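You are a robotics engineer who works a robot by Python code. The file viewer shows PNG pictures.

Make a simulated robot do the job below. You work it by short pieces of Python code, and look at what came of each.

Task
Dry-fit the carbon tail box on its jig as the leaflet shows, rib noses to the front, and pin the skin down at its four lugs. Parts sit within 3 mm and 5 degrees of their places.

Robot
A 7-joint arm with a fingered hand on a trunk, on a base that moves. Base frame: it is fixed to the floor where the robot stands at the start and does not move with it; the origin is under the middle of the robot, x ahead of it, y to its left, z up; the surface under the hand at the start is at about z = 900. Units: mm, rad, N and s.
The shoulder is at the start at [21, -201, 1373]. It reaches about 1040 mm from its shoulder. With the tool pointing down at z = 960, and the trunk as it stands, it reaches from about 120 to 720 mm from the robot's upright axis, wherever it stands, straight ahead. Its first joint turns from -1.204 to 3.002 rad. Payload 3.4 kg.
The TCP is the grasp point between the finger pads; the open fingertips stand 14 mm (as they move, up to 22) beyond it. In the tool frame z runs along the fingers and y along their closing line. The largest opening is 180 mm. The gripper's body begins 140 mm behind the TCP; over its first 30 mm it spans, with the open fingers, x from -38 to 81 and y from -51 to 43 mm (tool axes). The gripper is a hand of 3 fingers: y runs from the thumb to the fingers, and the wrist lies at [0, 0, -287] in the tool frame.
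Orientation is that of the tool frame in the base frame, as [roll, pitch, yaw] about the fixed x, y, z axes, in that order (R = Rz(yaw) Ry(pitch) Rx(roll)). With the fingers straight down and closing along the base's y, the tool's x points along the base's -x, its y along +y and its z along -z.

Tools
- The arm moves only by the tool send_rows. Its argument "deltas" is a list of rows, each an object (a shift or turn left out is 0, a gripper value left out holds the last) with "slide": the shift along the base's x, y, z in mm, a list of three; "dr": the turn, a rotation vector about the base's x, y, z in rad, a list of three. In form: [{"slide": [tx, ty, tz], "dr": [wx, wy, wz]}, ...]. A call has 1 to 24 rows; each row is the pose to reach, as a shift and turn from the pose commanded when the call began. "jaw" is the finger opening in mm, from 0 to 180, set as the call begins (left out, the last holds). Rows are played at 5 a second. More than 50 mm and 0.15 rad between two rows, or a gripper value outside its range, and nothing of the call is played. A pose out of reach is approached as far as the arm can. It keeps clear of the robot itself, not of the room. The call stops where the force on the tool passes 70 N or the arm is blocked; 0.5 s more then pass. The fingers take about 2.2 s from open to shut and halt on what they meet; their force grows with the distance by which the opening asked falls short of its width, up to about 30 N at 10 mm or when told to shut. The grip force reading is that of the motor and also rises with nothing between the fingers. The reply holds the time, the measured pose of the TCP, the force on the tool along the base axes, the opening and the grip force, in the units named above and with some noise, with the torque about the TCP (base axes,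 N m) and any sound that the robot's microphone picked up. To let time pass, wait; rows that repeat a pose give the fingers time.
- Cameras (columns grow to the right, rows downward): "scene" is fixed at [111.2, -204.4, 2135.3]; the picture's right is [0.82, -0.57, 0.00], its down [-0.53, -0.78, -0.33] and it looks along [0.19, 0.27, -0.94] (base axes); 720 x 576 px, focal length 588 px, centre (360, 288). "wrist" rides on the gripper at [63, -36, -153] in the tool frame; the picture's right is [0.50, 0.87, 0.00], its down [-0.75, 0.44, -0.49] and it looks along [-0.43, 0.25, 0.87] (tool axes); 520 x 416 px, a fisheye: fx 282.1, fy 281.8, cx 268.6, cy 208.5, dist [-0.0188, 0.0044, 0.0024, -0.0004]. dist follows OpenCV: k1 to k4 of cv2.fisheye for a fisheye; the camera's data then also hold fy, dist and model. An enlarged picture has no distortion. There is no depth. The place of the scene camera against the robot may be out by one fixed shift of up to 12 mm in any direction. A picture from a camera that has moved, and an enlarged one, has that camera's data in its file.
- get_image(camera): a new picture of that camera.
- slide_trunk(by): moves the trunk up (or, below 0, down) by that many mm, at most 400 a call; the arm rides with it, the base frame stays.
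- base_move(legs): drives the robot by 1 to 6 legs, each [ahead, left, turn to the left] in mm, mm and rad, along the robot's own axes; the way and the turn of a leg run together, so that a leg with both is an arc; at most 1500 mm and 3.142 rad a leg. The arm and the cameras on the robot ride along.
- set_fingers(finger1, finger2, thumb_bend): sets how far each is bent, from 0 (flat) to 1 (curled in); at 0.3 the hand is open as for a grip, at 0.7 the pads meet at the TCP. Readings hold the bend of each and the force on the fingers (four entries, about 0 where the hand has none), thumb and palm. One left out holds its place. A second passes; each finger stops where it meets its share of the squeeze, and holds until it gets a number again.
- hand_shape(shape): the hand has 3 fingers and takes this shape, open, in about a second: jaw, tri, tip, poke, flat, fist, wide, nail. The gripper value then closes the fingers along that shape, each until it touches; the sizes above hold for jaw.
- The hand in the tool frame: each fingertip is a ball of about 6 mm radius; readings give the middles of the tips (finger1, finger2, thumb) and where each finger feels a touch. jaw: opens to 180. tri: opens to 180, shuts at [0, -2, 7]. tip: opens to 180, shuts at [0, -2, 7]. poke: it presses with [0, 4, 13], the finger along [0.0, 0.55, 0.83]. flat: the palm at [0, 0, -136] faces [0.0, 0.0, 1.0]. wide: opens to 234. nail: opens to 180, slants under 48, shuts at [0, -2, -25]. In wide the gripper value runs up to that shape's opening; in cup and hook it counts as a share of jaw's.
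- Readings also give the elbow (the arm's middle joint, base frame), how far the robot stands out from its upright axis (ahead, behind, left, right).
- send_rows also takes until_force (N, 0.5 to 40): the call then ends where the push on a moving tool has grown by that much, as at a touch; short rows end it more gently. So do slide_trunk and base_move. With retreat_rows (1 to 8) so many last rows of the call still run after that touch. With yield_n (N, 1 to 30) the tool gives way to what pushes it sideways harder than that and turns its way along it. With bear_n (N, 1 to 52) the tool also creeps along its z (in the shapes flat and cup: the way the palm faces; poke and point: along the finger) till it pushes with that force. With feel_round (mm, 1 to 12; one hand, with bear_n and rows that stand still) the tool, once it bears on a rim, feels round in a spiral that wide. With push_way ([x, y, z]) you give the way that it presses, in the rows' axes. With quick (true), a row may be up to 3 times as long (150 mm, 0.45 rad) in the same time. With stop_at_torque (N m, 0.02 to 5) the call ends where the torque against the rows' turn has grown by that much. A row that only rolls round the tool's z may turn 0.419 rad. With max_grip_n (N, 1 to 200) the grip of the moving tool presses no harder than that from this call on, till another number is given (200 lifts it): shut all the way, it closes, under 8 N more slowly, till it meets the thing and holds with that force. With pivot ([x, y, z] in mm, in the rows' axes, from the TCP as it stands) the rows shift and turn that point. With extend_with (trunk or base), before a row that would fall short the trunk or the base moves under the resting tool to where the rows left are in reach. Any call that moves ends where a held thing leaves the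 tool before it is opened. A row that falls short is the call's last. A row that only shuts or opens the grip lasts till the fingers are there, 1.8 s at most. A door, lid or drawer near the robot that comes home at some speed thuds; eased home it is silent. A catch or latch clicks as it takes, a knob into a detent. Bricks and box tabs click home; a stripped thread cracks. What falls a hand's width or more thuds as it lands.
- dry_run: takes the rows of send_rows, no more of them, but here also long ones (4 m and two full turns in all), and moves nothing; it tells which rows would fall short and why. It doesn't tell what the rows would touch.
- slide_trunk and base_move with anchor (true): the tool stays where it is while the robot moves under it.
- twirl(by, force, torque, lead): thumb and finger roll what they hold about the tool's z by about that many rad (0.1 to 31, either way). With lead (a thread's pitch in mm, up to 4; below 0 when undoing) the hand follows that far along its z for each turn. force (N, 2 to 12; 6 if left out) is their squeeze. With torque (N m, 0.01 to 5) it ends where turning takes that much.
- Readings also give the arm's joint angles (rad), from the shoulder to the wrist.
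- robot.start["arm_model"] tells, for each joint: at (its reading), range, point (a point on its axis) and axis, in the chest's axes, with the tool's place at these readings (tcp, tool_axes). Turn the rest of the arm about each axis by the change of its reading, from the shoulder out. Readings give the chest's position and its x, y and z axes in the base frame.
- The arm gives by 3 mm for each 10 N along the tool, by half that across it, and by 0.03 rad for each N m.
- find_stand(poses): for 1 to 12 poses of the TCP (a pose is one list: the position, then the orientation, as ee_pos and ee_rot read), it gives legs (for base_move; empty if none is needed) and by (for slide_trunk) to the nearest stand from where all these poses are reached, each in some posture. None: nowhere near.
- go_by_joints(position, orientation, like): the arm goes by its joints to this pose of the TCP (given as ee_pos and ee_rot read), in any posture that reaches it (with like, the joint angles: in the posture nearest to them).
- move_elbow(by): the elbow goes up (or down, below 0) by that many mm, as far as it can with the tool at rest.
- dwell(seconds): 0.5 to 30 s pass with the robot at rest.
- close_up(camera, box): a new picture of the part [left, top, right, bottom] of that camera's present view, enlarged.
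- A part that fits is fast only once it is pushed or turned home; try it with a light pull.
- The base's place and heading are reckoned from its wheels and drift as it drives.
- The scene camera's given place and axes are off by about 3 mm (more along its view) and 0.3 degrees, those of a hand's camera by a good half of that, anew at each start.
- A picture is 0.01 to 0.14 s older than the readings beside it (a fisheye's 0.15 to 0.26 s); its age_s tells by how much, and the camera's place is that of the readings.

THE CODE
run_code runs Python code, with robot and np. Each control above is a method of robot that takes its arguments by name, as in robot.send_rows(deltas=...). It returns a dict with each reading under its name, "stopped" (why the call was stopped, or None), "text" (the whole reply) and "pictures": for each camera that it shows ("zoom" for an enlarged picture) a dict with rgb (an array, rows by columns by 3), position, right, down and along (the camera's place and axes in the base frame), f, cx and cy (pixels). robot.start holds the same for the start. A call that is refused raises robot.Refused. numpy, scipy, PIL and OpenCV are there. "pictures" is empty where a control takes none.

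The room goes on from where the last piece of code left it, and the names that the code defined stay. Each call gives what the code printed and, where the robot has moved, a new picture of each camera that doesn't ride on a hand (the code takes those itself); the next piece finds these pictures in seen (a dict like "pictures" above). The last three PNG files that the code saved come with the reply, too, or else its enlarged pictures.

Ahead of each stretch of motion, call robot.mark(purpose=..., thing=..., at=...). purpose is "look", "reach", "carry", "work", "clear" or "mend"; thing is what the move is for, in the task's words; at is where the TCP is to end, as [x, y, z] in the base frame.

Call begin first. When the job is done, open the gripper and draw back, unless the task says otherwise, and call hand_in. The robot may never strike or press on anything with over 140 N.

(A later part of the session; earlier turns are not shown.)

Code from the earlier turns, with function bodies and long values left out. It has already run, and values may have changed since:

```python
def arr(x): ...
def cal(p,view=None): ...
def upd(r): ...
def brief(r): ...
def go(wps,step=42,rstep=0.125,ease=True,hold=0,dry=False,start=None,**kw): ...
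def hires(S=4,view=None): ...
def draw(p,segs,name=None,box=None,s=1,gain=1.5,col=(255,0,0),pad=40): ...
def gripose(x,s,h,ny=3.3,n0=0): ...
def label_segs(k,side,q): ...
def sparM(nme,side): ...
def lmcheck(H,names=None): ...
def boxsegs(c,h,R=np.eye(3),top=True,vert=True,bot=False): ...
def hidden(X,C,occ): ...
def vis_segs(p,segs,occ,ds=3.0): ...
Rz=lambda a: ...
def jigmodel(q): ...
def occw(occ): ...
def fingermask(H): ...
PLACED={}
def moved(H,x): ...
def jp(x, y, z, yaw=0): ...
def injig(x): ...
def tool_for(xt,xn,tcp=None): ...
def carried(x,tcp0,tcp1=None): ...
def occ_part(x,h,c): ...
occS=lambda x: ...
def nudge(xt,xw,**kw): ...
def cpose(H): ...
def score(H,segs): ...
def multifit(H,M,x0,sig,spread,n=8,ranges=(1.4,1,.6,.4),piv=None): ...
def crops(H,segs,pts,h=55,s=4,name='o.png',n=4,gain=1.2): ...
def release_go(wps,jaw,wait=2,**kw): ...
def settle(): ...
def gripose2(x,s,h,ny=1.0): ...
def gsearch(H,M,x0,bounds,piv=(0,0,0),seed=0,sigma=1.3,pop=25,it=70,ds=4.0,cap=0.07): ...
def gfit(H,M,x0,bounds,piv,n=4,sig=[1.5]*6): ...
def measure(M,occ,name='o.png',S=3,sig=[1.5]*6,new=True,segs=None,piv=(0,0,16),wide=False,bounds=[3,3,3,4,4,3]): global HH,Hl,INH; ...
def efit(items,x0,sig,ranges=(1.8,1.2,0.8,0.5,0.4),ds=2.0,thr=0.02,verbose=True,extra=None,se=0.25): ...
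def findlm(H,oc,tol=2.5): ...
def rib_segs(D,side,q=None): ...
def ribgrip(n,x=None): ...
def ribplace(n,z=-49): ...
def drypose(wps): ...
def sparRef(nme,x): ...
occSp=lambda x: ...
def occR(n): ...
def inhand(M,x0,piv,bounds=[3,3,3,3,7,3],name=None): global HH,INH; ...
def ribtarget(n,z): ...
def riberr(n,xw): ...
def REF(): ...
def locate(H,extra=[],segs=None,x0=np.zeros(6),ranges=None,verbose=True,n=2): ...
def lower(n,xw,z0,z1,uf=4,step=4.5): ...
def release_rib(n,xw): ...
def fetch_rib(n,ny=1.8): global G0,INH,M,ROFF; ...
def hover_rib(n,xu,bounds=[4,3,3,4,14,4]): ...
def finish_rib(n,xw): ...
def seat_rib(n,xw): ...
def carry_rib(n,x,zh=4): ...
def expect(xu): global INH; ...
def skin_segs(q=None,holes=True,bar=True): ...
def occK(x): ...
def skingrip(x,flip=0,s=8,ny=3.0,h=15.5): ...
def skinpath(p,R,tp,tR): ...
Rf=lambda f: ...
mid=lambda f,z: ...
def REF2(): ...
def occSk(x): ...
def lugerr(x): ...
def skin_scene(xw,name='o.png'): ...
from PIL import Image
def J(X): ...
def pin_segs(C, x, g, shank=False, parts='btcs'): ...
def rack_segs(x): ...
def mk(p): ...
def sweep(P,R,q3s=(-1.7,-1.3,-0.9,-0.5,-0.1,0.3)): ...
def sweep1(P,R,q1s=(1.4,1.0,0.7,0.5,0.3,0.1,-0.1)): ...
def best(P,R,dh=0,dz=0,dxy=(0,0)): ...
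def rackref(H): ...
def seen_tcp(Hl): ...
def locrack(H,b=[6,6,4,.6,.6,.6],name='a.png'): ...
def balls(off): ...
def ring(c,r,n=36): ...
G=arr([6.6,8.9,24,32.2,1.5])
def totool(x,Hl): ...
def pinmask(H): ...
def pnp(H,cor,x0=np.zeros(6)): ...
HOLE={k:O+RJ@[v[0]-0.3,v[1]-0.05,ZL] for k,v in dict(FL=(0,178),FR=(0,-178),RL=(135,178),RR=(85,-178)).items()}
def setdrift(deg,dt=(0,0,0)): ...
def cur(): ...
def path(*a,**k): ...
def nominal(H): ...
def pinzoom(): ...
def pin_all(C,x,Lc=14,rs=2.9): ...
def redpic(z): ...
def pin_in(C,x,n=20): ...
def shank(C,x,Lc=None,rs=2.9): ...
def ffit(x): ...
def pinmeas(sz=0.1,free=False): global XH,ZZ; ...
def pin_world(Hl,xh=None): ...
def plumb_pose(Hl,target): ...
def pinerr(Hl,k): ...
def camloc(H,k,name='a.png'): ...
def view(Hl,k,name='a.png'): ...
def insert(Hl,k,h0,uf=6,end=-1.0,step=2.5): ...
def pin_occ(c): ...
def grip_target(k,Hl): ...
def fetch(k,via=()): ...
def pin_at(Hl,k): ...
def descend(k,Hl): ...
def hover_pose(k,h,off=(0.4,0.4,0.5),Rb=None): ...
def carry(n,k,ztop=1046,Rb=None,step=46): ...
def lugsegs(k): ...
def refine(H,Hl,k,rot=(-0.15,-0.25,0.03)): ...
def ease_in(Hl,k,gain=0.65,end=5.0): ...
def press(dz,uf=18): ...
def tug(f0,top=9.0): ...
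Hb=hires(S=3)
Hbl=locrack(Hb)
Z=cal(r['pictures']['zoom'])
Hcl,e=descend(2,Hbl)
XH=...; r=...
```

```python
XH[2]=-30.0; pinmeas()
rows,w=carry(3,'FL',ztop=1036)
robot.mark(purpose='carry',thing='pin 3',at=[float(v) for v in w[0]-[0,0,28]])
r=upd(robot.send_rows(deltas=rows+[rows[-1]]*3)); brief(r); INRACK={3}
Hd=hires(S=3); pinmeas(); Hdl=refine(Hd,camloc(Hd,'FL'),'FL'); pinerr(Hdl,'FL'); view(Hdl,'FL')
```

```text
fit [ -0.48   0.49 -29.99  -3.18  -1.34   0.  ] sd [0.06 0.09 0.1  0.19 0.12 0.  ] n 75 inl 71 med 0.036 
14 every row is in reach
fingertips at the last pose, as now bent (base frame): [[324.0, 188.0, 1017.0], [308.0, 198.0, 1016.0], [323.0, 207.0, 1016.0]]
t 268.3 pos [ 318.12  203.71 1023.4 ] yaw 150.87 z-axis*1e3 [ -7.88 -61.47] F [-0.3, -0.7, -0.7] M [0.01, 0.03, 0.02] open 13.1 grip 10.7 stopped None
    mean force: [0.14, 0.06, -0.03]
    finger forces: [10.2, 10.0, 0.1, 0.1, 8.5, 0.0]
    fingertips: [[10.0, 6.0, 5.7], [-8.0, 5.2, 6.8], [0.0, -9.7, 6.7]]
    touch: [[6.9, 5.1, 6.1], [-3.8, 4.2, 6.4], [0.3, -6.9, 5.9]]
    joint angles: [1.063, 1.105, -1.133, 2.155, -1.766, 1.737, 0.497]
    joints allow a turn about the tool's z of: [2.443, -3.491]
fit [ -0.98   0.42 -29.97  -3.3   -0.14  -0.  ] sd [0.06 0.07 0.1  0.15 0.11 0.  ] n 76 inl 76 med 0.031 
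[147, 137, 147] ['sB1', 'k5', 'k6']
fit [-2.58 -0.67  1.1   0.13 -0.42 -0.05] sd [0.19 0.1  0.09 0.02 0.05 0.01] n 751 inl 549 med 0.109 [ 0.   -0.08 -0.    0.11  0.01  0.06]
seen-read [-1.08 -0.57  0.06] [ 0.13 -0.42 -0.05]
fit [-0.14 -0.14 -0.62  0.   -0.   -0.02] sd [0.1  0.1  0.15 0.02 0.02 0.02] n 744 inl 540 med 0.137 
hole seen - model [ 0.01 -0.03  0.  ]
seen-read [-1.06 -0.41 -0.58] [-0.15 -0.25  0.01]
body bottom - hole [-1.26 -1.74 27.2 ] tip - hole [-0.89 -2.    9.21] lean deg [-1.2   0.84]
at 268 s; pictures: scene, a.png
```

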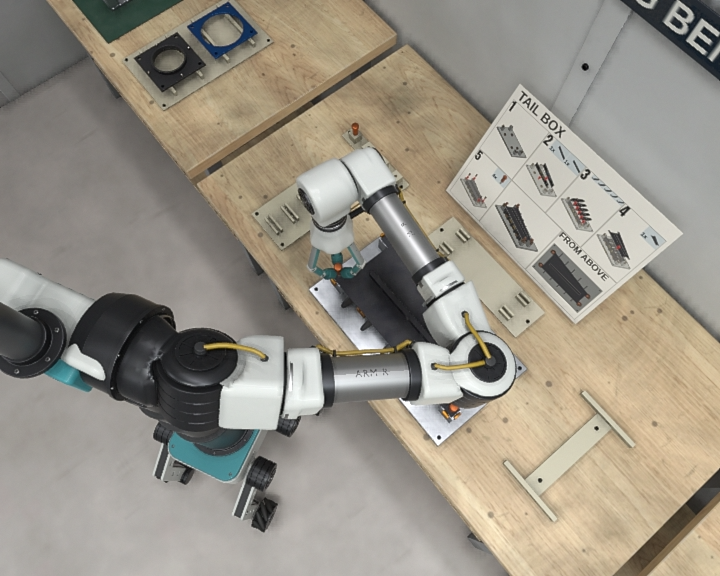

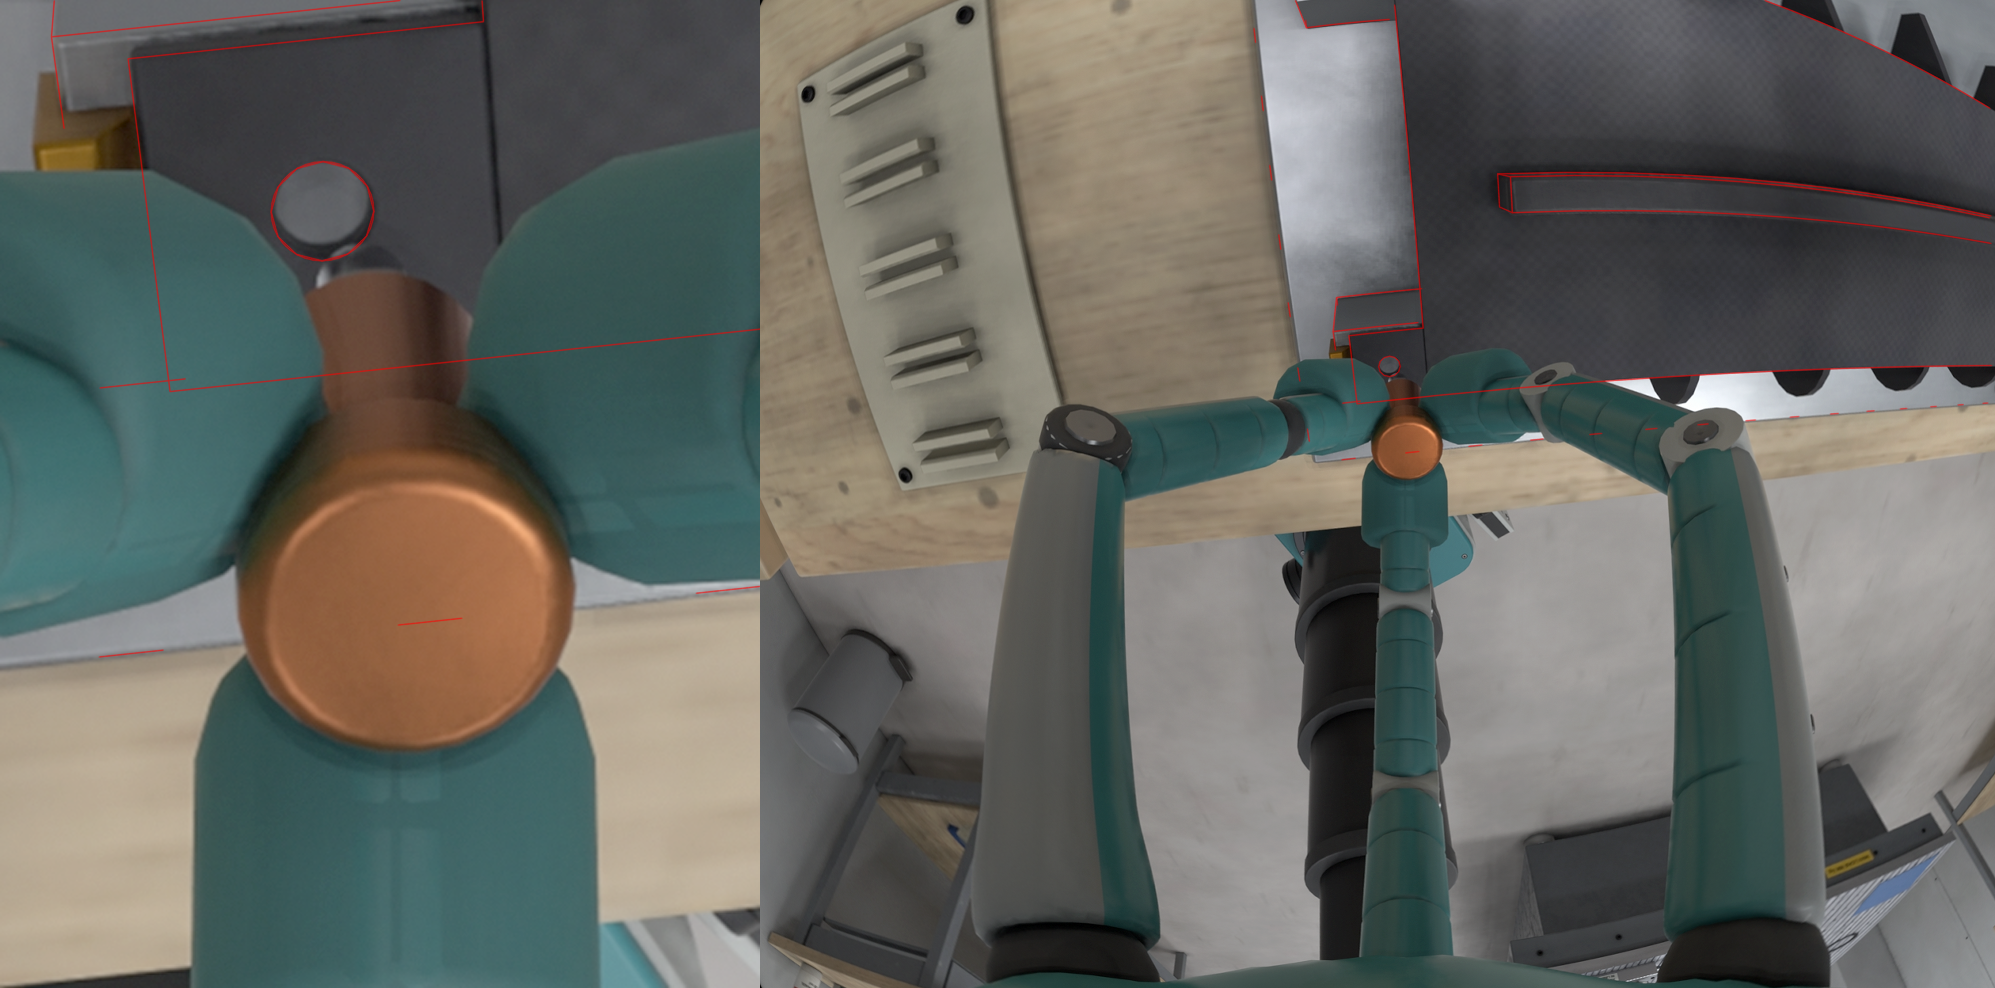

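```python
def near(Hl,k,gain=0.55):
    o,a=pin_world(Hl); e=((o-14*a)-HOLE[k])*[1,1,0]
    w=plumb_pose(Hl,HOLE[k]+(1-gain)*e+[0,0,21]); print(w[0]-cur()[0])
    go([w],step=3.5,rstep=.02,hold=3)
    H=hires(S=3); pinmeas(); Hl=refine(H,camloc(H,k),k); pinerr(Hl,k); view(Hl,k); return Hl
Her=near(Hdl,'FL')
```

```text
[ 1.4   0.57 -6.16]
t 269.6 pos [ 320.81  204.15 1018.2 ] yaw 151.03 z-axis*1e3 [-34.01 -46.96] F [0.0, 0.1, -0.4] M [0.0, -0.02, 0.01] open 13.1 grip 11.1 stopped None
    mean force: [0.03, 0.25, -0.33]
    finger forces: [10.3, 9.9, 0.0, 0.0, 8.6, 0.1]
    fingertips: [[10.0, 6.0, 5.7], [-8.0, 5.2, 6.8], [0.0, -9.7, 6.7]]
    touch: [[8.1, 5.3, 5.9], [-4.6, 3.8, 6.3], [-0.4, -7.4, 6.0]]
    joint angles: [1.045, 1.117, -1.131, 2.136, -1.756, 1.705, 0.468]
    joints allow a turn about the tool's z of: [2.618, -3.491]
fit [ -1.03   0.42 -29.96  -3.29  -0.06  -0.  ] sd [0.05 0.07 0.1  0.14 0.11 0.  ] n 76 inl 76 med 0.027 
[124, 124, 124] []
fit [-2.7  -1.27  0.22  0.1  -0.17 -0.12] sd [0.2  0.22 0.21 0.06 0.05 0.02] n 685 inl 505 med 0.141 
seen-read [-1.87 -1.15 -0.52] [ 0.1  -0.17 -0.12]
fit [-0.26 -0.2  -0.84  0.    0.   -0.06] sd [0.1  0.09 0.16 0.02 0.02 0.02] n 686 inl 486 med 0.149 
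hole seen - model [0.06 0.   0.  ]
seen-read [-2.21 -1.05 -1.37] [-0.15 -0.25 -0.03]
body bottom - hole [-0.46 -1.61 21.19] tip - hole [-0.5  -1.59  3.19] lean deg [ 0.15 -0.08]
at 270 s; pictures: scene, a.png
```

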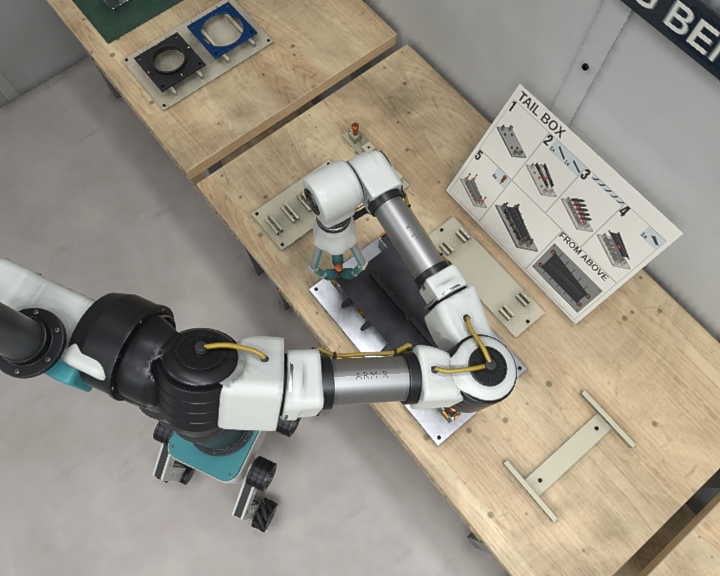

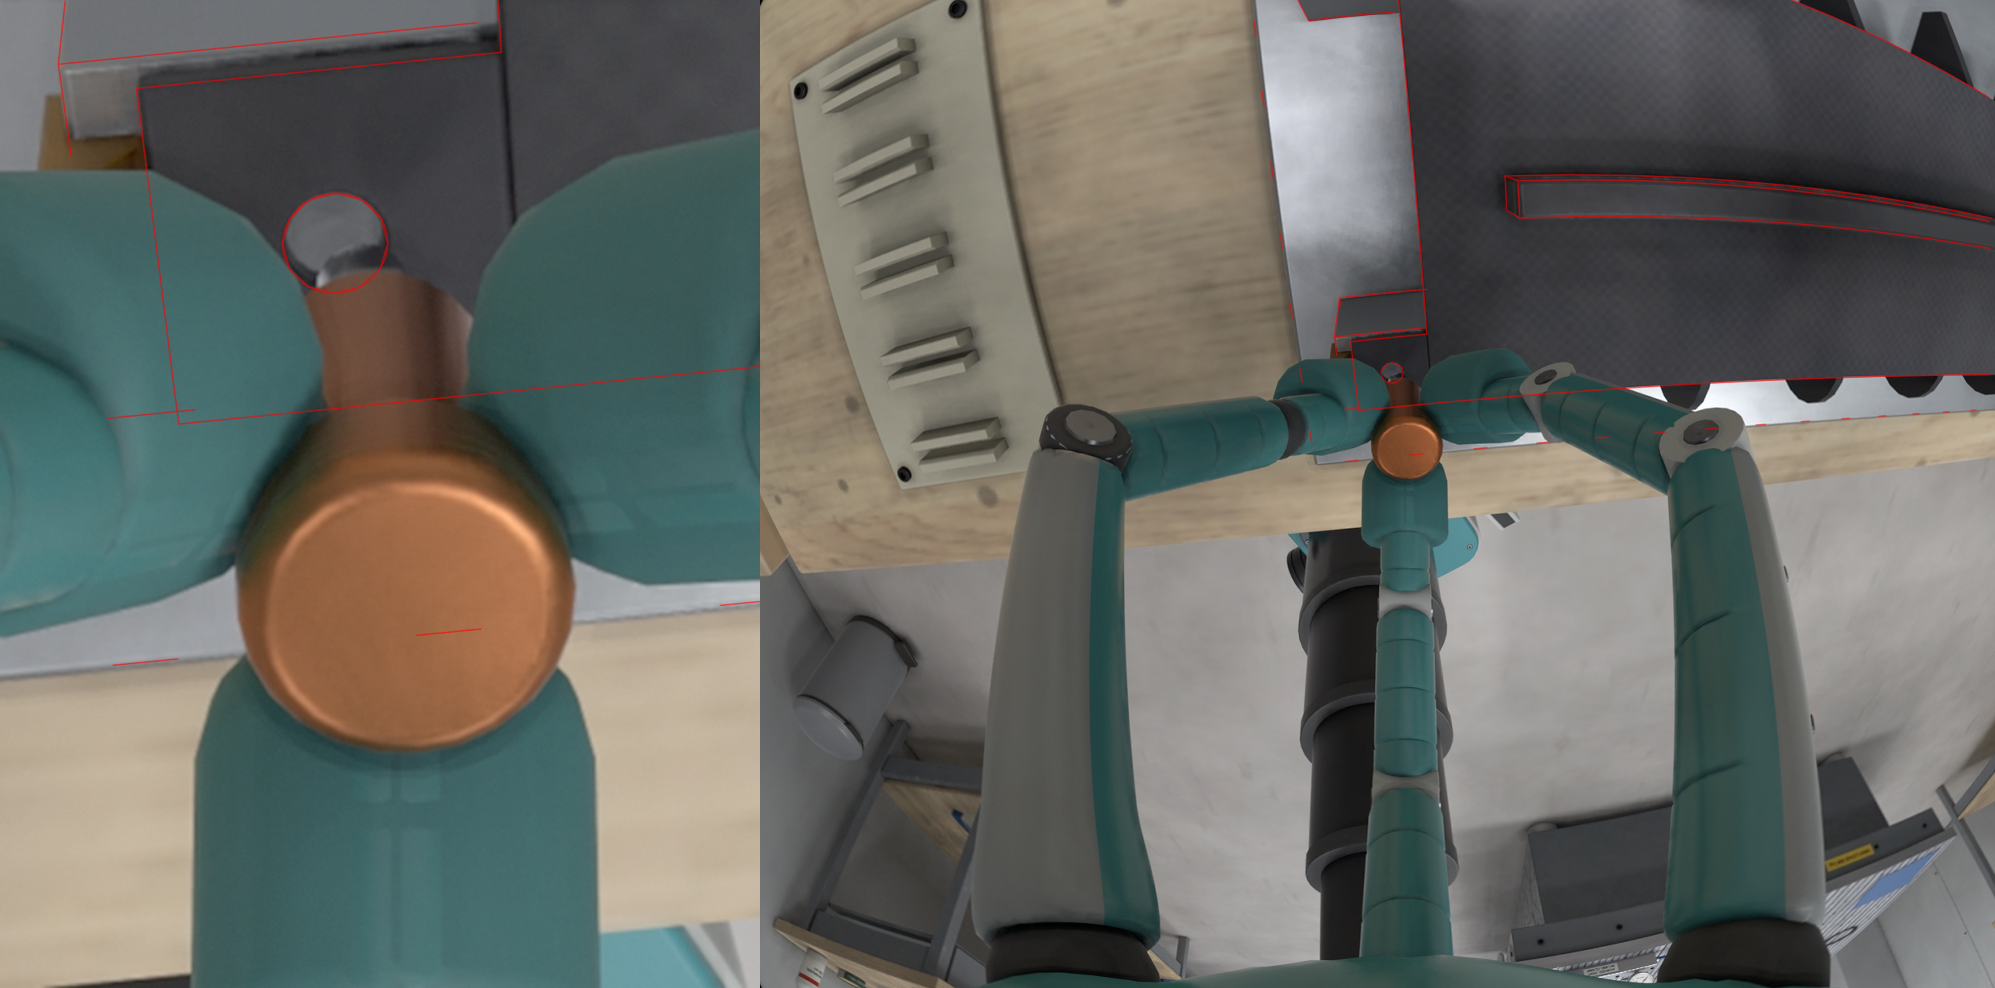

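```python
robot.mark(purpose='work',thing='pin 3',at=[float(v) for v in plumb_pose(Her,HOLE['FL'])[0]])
r,hl=ease_in(Her,'FL',gain=0.9)
if not r['stopped']:
    r=press(hl+7.5,uf=22)
    if 'snap' in r['text']:
        r=tug(r['contact_force'][2],top=8.0)
Hf=hires(S=3); pinmeas(); Hfl=refine(Hf,camloc(Hf,'FL'),'FL'); pinerr(Hfl,'FL'); view(Hfl,'FL')
```

```text
shift [0.31 1.47 0.  ] down 17.0
t 271.8 pos [ 320.19  205.84 1000.7 ] yaw 151.02 z-axis*1e3 [-32.27 -47.93] F [-0.4, -1.2, 3.0] M [-0.02, -0.01, 0.0] open 13.1 grip 14.7 stopped None
    finger forces: [14.7, 14.4, 0.0, 0.1, 11.7, 0.0]
    fingertips: [[9.2, 7.4, 5.8], [-8.0, 5.2, 6.8], [0.0, -9.7, 6.7]]
    touch: [[7.2, 4.9, 6.0], [-5.7, 3.8, 5.9], [0.6, -6.1, 5.0]]
    joint angles: [1.021, 1.107, -1.147, 2.122, -1.789, 1.681, 0.464]
    joints allow a turn about the tool's z of: [2.618, -3.491]
t 273.6 pos [319.09 205.42 993.2 ] yaw 151.03 z-axis*1e3 [-34.01 -46.96] F [0.1, -0.5, 9.7] M [-0.06, 0.0, -0.01] open 13.9 grip 15.4 stopped None
    finger forces: [15.3, 15.3, 0.0, 0.0, 13.1, 0.1]
    fingertips: [[9.2, 7.4, 5.8], [-7.7, 5.5, 5.6], [0.2, -8.6, 4.7]]
    touch: [[7.2, 5.2, 5.8], [-4.8, 5.0, 5.9], [0.2, -5.2, 4.7]]
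    joint angles: [1.007, 1.107, -1.152, 2.117, -1.803, 1.665, 0.459]
    joints allow a turn about the tool's z of: [2.618, -3.491]
    heard: snap
t 275.3 pos [319.68 206.23 994.1 ] yaw 151.03 z-axis*1e3 [-34.01 -46.96] F [-0.3, -0.8, -6.0] M [0.02, 0.01, -0.05] open 12.1 grip 14.8 stopped None
    finger forces: [14.5, 14.0, 0.1, 0.1, 11.4, 0.1]
    fingertips: [[10.0, 6.8, 6.2], [-7.5, 6.2, 6.3], [-0.1, -10.1, 5.8]]
    touch: [[6.9, 5.3, 5.8], [-3.9, 5.2, 5.8], [-1.0, -5.8, 4.9]]
    joint angles: [1.009, 1.107, -1.15, 2.122, -1.799, 1.67, 0.466]
    joints allow a turn about the tool's z of: [2.618, -3.491]
fit [ -1.61   0.98 -29.94  -2.72   0.25  -0.  ] sd [0.06 0.09 0.1  0.18 0.13 0.  ] n 77 inl 77 med 0.043 
[93, 93, 97] []
fit [-0.24 -0.41  0.14 -0.04  0.24 -0.18] sd [0.19 0.18 0.2  0.06 0.06 0.03] n 532 inl 326 med 0.155 
seen-read [-0.5  -0.57 -0.01] [-0.04  0.24 -0.18]
fit [-0.06 -0.16 -0.2   0.   -0.   -0.01] sd [0.1  0.09 0.32 0.02 0.02 0.03] n 520 inl 254 med 0.277 
hole seen - model [0. 0. 0.]
seen-read [-0.81 -0.67 -0.23] [-0.15 -0.25  0.02]
body bottom - hole [ 0.24  0.02 -1.72] tip - hole [  0.17  -0.16 -19.72] lean deg [0.22 0.56]
at 275 s; pictures: scene, a.png
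```

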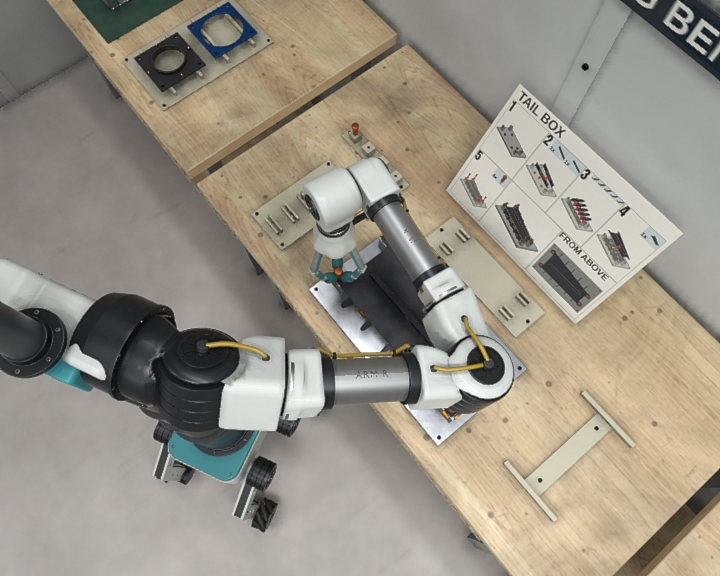

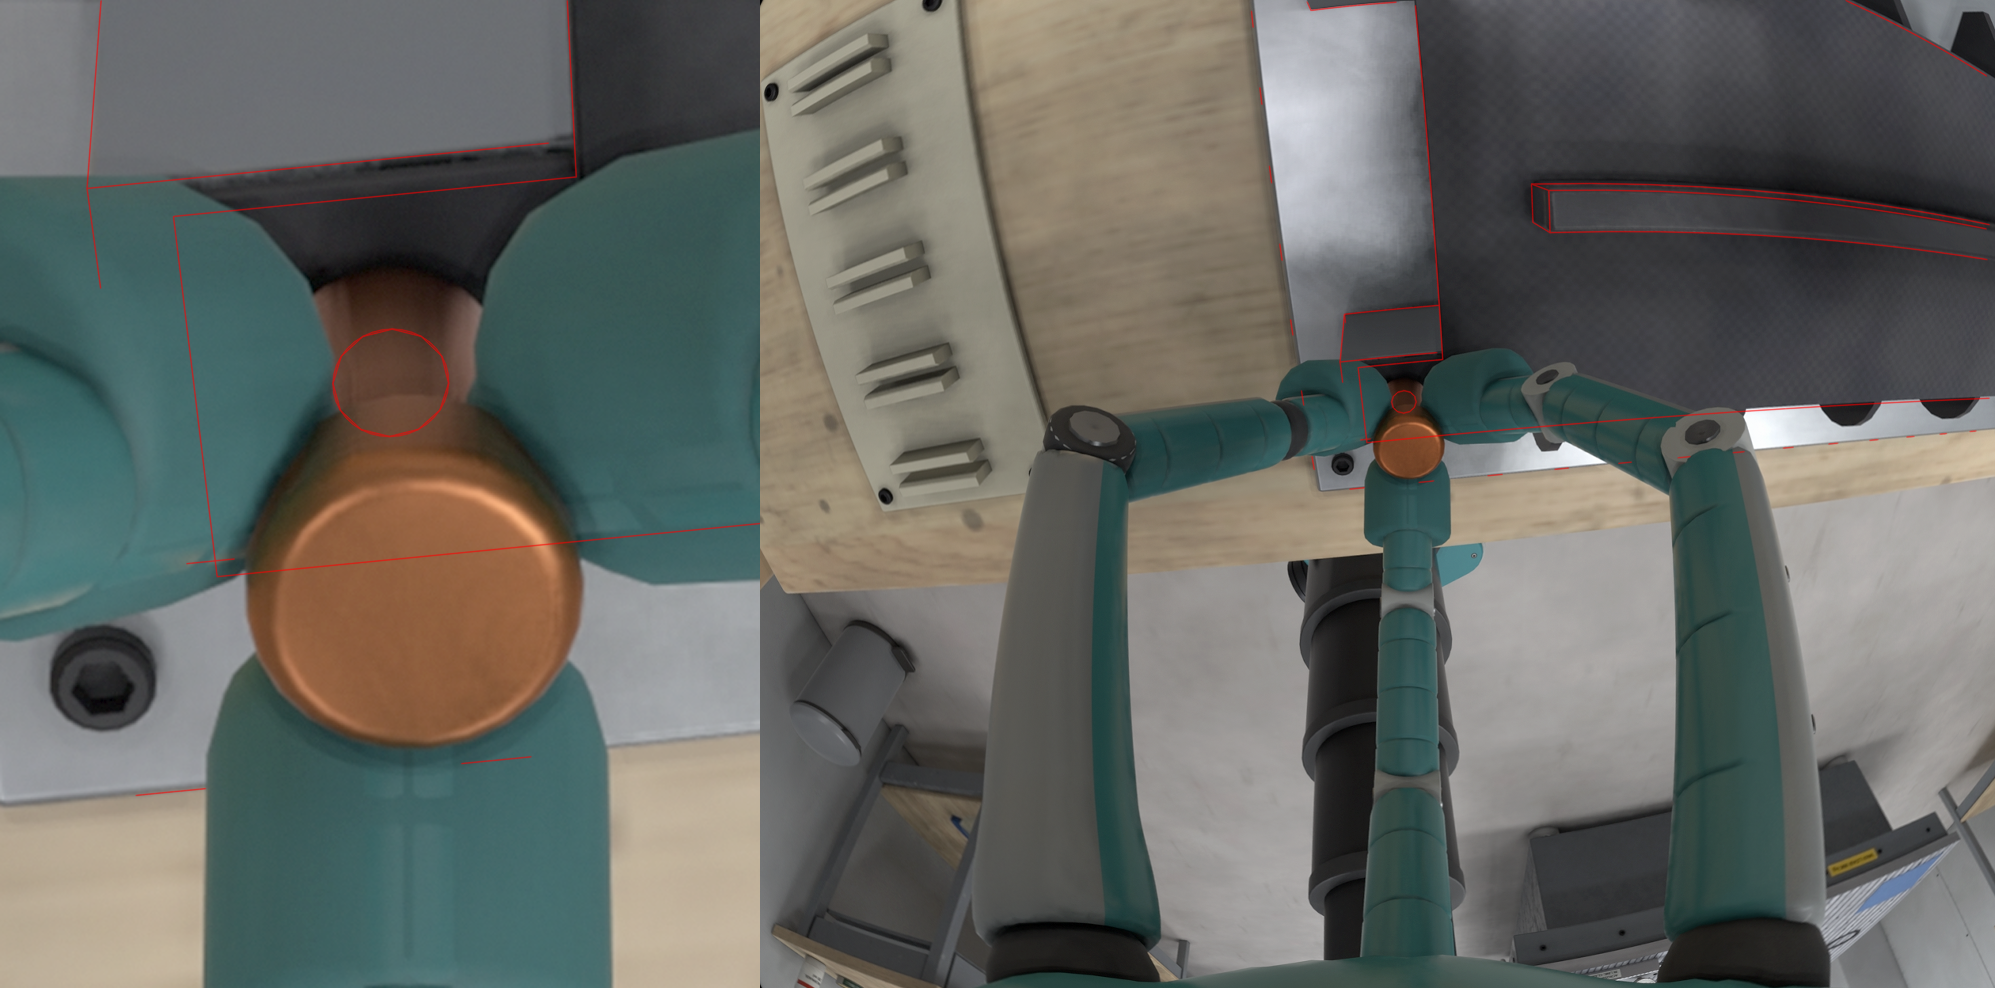

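```python
PLACED['pinFL']=(np.zeros((0,2,3)),pin_occ(HOLE['FL']))
fetch(3)
Hb=hires(S=3); Hbl=locrack(Hb)
```

```text
every row is in reach
fingertips at the last pose, as now bent (base frame): [[561.0, 491.0, 949.0], [547.0, 500.0, 948.0], [561.0, 511.0, 949.0]]
t 278.7 pos [ 318.99  205.62 1026.  ] yaw 151.03 z-axis*1e3 [-33.05 -45.21] F [-1.0, 0.2, 0.2] M [0.02, 0.01, -0.04] open 38.2 grip 0.1 stopped None
    finger forces: [0.1, 0.0, 0.0, 0.0, 0.1, 0.0]
    fingertips: [[21.9, 13.0, 6.7], [-22.0, 12.2, 7.5], [0.7, -25.6, 7.3]]
    joint angles: [1.052, 1.11, -1.115, 2.138, -1.744, 1.724, 0.476]
    joints allow a turn about the tool's z of: [2.618, -3.491]
t 281.6 pos [554.19 508.43 987.5 ] yaw 151.01 z-axis*1e3 [ 0.98 -2.36] F [0.7, 0.8, -0.5] M [-0.02, 0.02, 0.0] open 38.5 grip 0.0 stopped None
    mean force: [0.28, 0.1, -0.28]
    finger forces: [0.0, 0.1, 0.0, 0.0, 0.0, 0.0]
    fingertips: [[21.9, 13.0, 6.7], [-22.0, 12.2, 7.5], [0.7, -25.6, 7.3]]
    joint angles: [1.337, 0.229, -1.18, 0.625, -1.983, 1.571, -0.145]
    joints allow a turn about the tool's z of: [3.142, -2.793]
['k7', 'k8']
fit [-3.67  3.49 -2.06 -0.45 -0.54 -0.13] sd [0.65 0.41 0.27 0.11 0.16 0.05] n 368 inl 227 med 0.181 [0.64 0.39 0.41 0.02]
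seen tcp [552.36 510.57 984.29] seen-read [-1.83  2.13 -3.21] [-0.45 -0.54 -0.13]
at 282 s; pictures: scene, a.png
```

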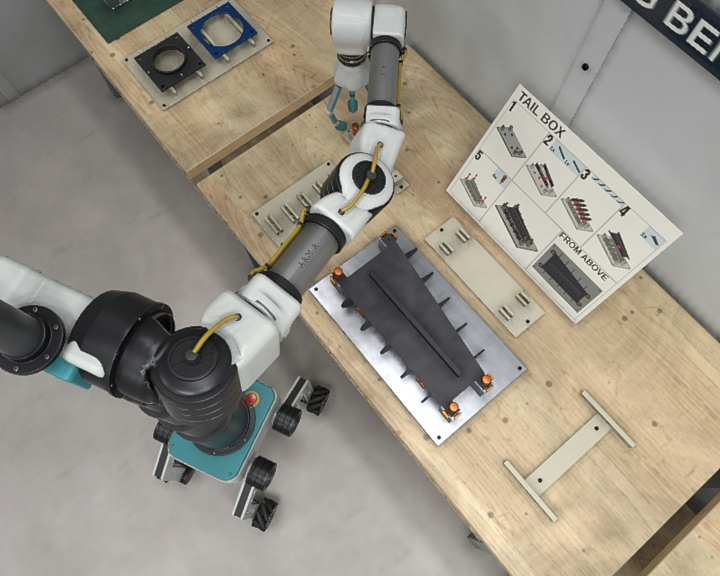

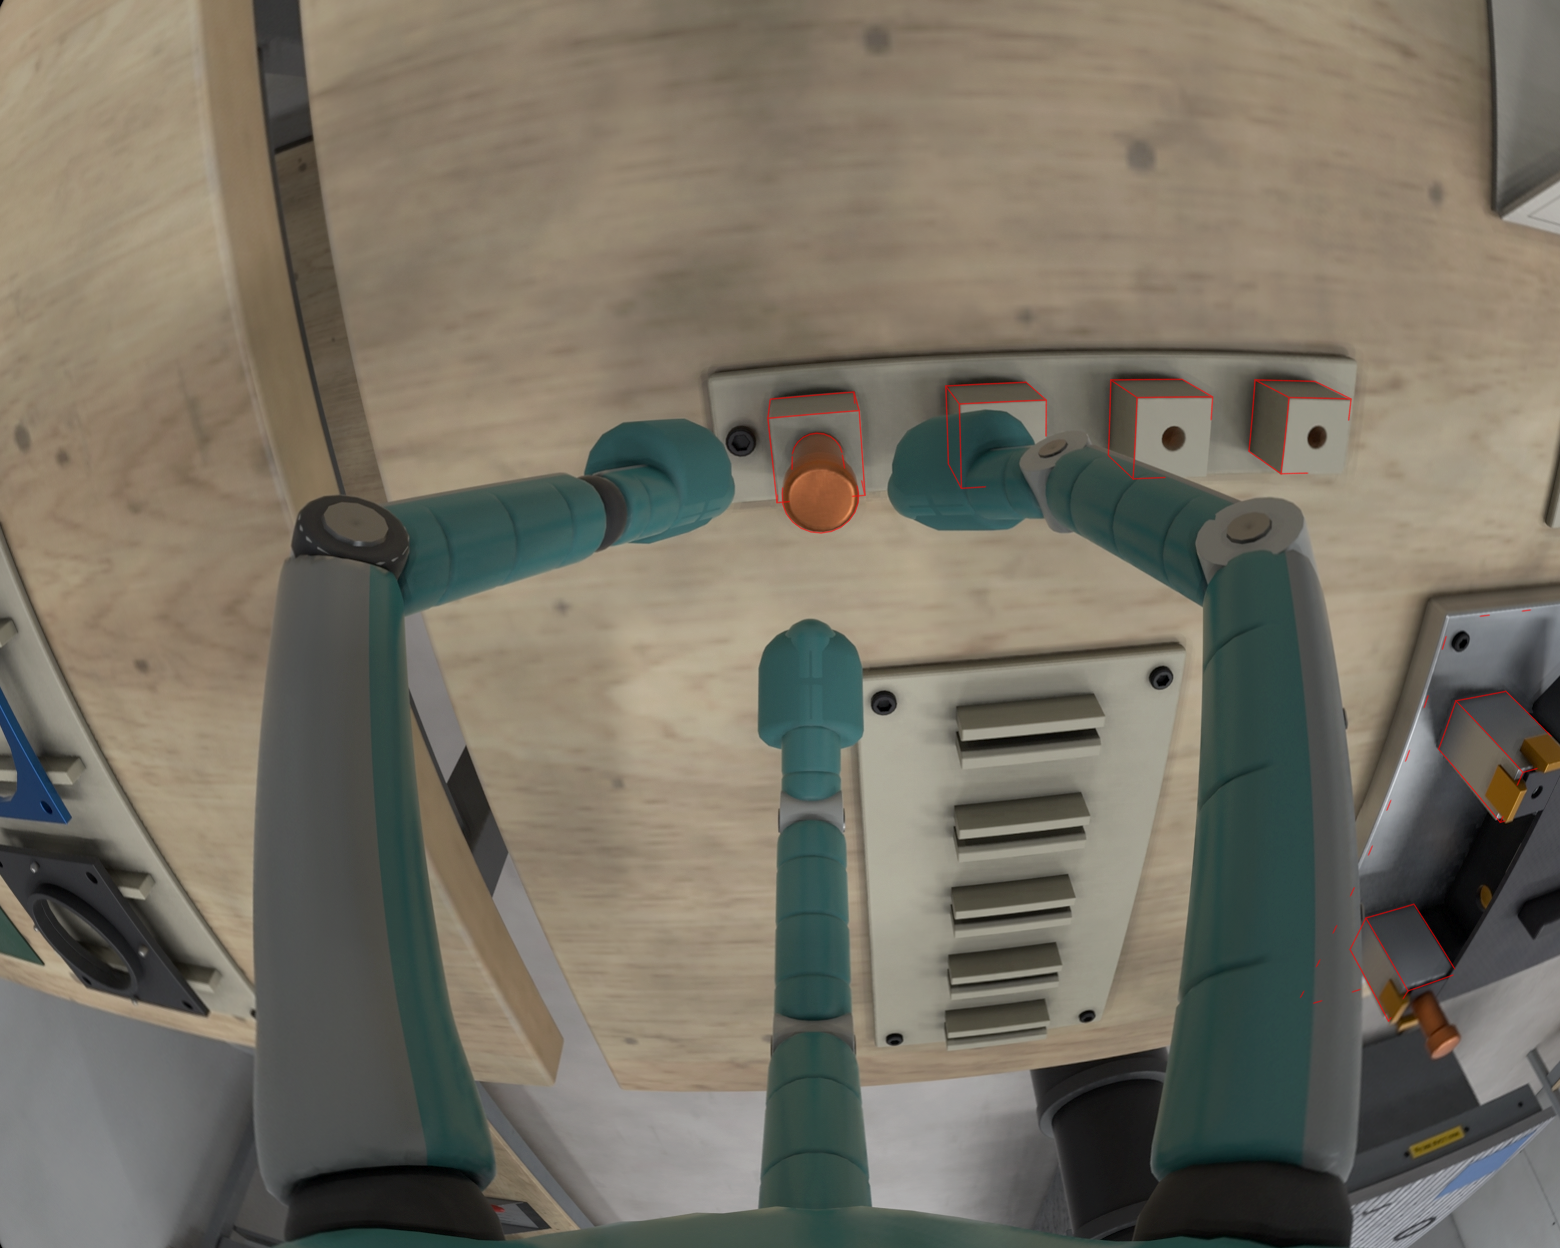

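```python
GC=arr([1.0,1.2,29.8])
Hcl,e=descend(3,Hbl)
if np.abs(e).max()<2.5:
    r=upd(robot.send_rows(deltas=[{}]*3,jaw=0,max_grip_n=15)); brief(r)
    XH=arr([-1.2,1.5,-29.6,-2,0,0]); pinmeas()
    draw(ZZ,pin_in(ZZ['position'],XH),'b.png',box=[60,0,460,520],s=2,gain=1.3)
```

```text
pin seen - model [ 0.46 -0.02]
delta [  2.98  -2.17 -31.11]
t 283.4 pos [558.91 506.4  956.3 ] yaw 150.89 z-axis*1e3 [ 0.97 -2.36] F [-0.1, 0.5, -0.6] M [0.01, -0.03, 0.01] open 38.5 grip 0.0 stopped None
    mean force: [0.29, 0.02, -0.07]
    finger forces: [0.0, 0.1, 0.0, 0.0, 0.0, 0.1]
    fingertips: [[21.9, 13.0, 6.7], [-22.0, 12.2, 7.5], [0.7, -25.6, 7.3]]
    joint angles: [1.304, 0.215, -1.187, 0.574, -1.99, 1.517, -0.175]
    joints allow a turn about the tool's z of: [3.142, -2.793]
['k7', 'k8']
fit [-4.12  2.24 -1.48 -0.15 -0.5  -0.01] sd [0.6  0.36 0.22 0.1  0.16 0.05] n 325 inl 219 med 0.17 [0.72 0.41 0.55 0.03]
seen tcp [556.52 507.97 953.72] seen-read [-2.39  1.57 -2.58] [-0.15 -0.5  -0.01]
pin seen - model [ 0.48 -0.02]
grip centre error [ 1.46 -0.57  0.55]
t 285.3 pos [558.83 505.5  956.1 ] yaw 151.01 z-axis*1e3 [-0.77 -1.39] F [-1.6, 1.4, 0.8] M [0.04, 0.04, -0.01] open 11.1 grip 14.9 stopped None
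    mean force: [-0.3, 0.37, 0.1]
    finger forces: [11.1, 13.4, 0.0, 0.1, 13.7, 0.0]
    fingertips: [[11.4, 5.8, 6.1], [-10.5, 5.8, 6.7], [-0.5, -6.3, 5.4]]
    touch: [[8.3, 6.2, 3.6], [-5.9, 4.4, 6.9], [0.2, -4.1, 5.3]]
    joint angles: [1.304, 0.215, -1.185, 0.572, -1.988, 1.517, -0.175]
    joints allow a turn about the tool's z of: [3.142, -2.793]
fit [ -0.13   2.9  -29.59  -4.58  -2.45   0.  ] sd [0.07 0.1  0.1  0.22 0.14 0.  ] n 72 inl 69 med 0.023
at 285 s; pictures: scene, a.png, b.png
```

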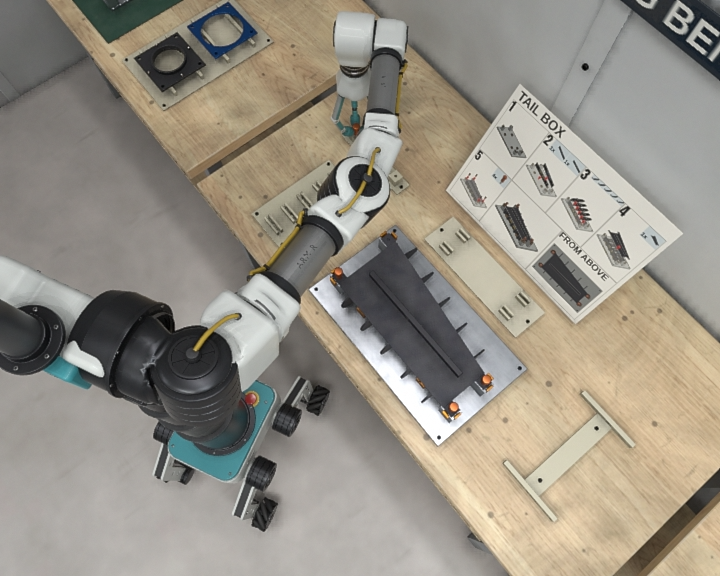

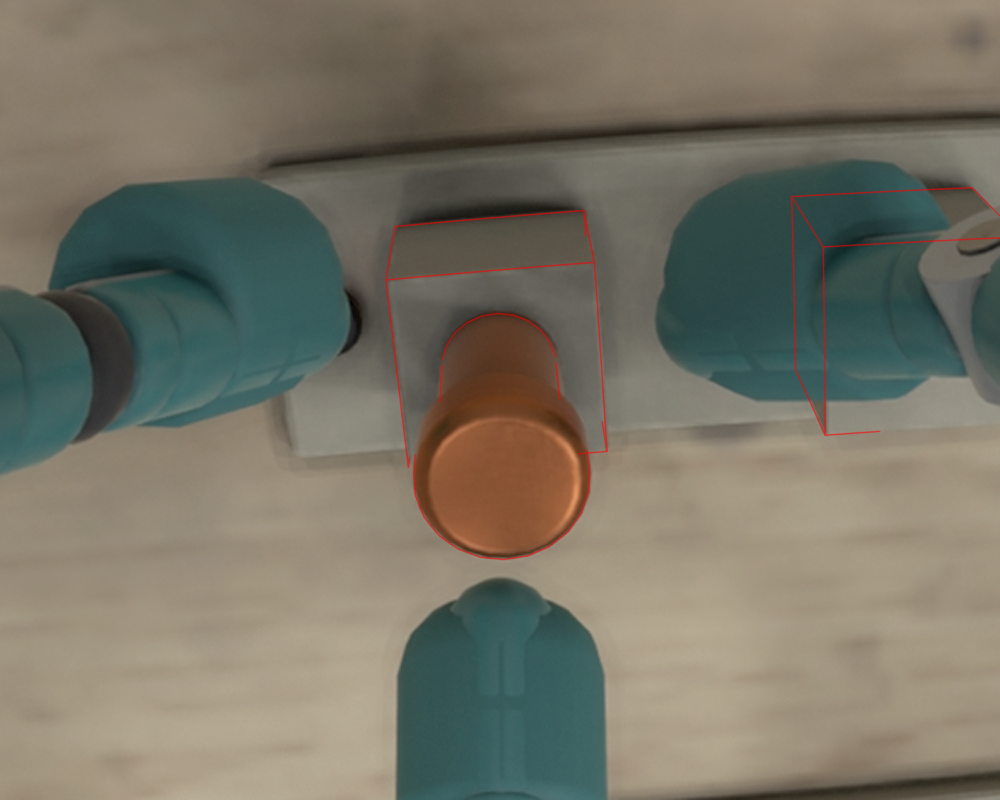

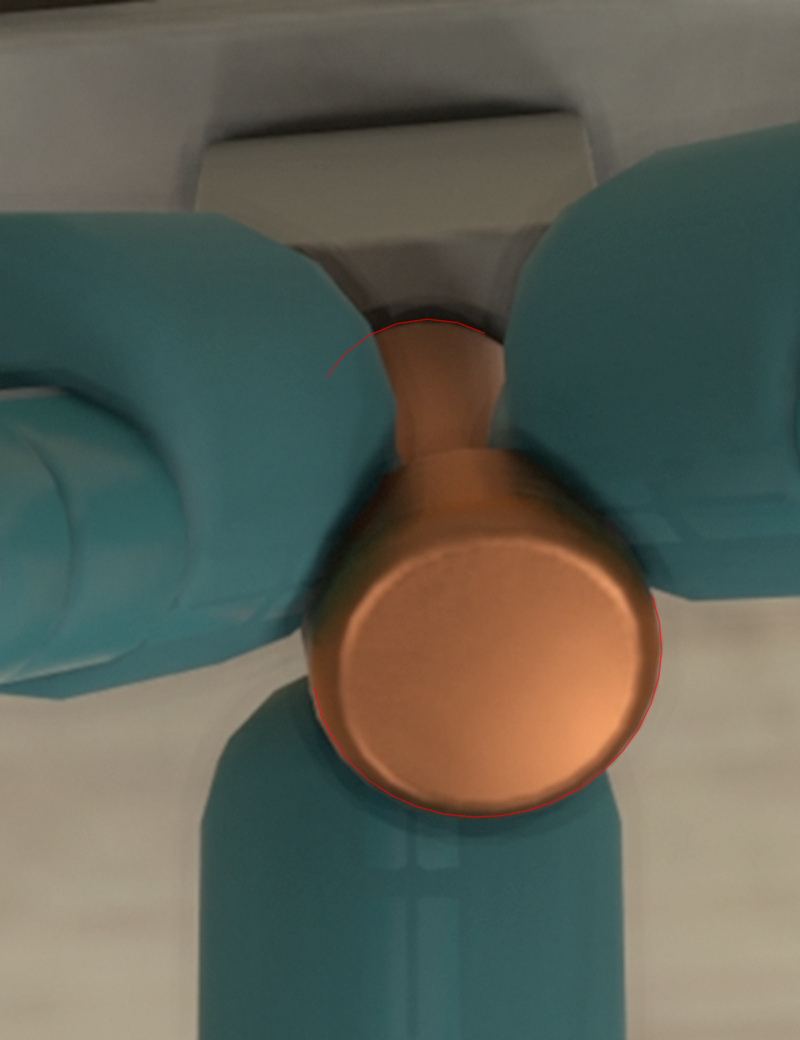

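```python
XH=arr([-0.5,2.6,-29.7,-3.7,-1.4,0])
rows,w=carry(4,'RL',ztop=1036)
robot.mark(purpose='carry',thing='pin 4',at=[float(v) for v in w[0]-[0,0,28]])
r=upd(robot.send_rows(deltas=rows+[rows[-1]]*3)); brief(r); INRACK=set()
Hd=hires(S=3); pinmeas(); Hdl=refine(Hd,camloc(Hd,'RL'),'RL'); pinerr(Hdl,'RL'); view(Hdl,'RL')
```

```text
13 every row is in reach
fingertips at the last pose, as now bent (base frame): [[461.0, 202.0, 1017.0], [443.0, 213.0, 1015.0], [458.0, 219.0, 1016.0]]
t 288.6 pos [ 453.36  223.4  1022.8 ] yaw 151.25 z-axis*1e3 [ -5.47 -68.29] F [-0.1, 0.6, -0.3] M [-0.03, 0.01, 0.0] open 11.1 grip 15.2 stopped None
    mean force: [-0.31, -0.21, -0.52]
    finger forces: [13.2, 13.6, 0.0, 0.1, 11.9, 0.0]
    fingertips: [[11.6, 7.3, 6.3], [-8.6, 6.6, 6.8], [-0.5, -6.3, 5.4]]
    touch: [[8.4, 5.5, 4.5], [-5.5, 5.9, 6.0], [0.1, -2.4, 5.7]]
    joint angles: [1.154, 1.026, -1.148, 1.738, -1.796, 1.73, 0.157]
    joints allow a turn about the tool's z of: [2.967, -3.142]
fit [ -0.88   3.26 -29.7   -4.42  -0.67  -0.  ] sd [0.07 0.1  0.1  0.21 0.13 0.  ] n 74 inl 74 med 0.027 
[179, 179, 179] ['sRL', 'sP1', 'k3', 'sP3']
fit [-1.15  0.5   1.4   0.11 -0.27 -0.13] sd [0.11 0.12 0.09 0.02 0.02 0.01] n 845 inl 511 med 0.191 [-0.04 -0.11  0.05 -0.02  0.13  0.02 -0.08 -0.21]
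seen-read [-0.06  0.65  0.54] [ 0.11 -0.27 -0.13]
fit [-0.46 -0.37 -0.77  0.01  0.    0.03] sd [0.11 0.11 0.15 0.02 0.02 0.02] n 843 inl 490 med 0.193 
hole seen - model [0.2 0.  0. ]
seen-read [-0.5   0.51 -0.28] [-0.14 -0.25  0.06]
body bottom - hole [-0.7   2.4  27.37] tip - hole [-0.24  2.39  9.38] lean deg [-1.48  0.01]
at 289 s; pictures: scene, a.png
```

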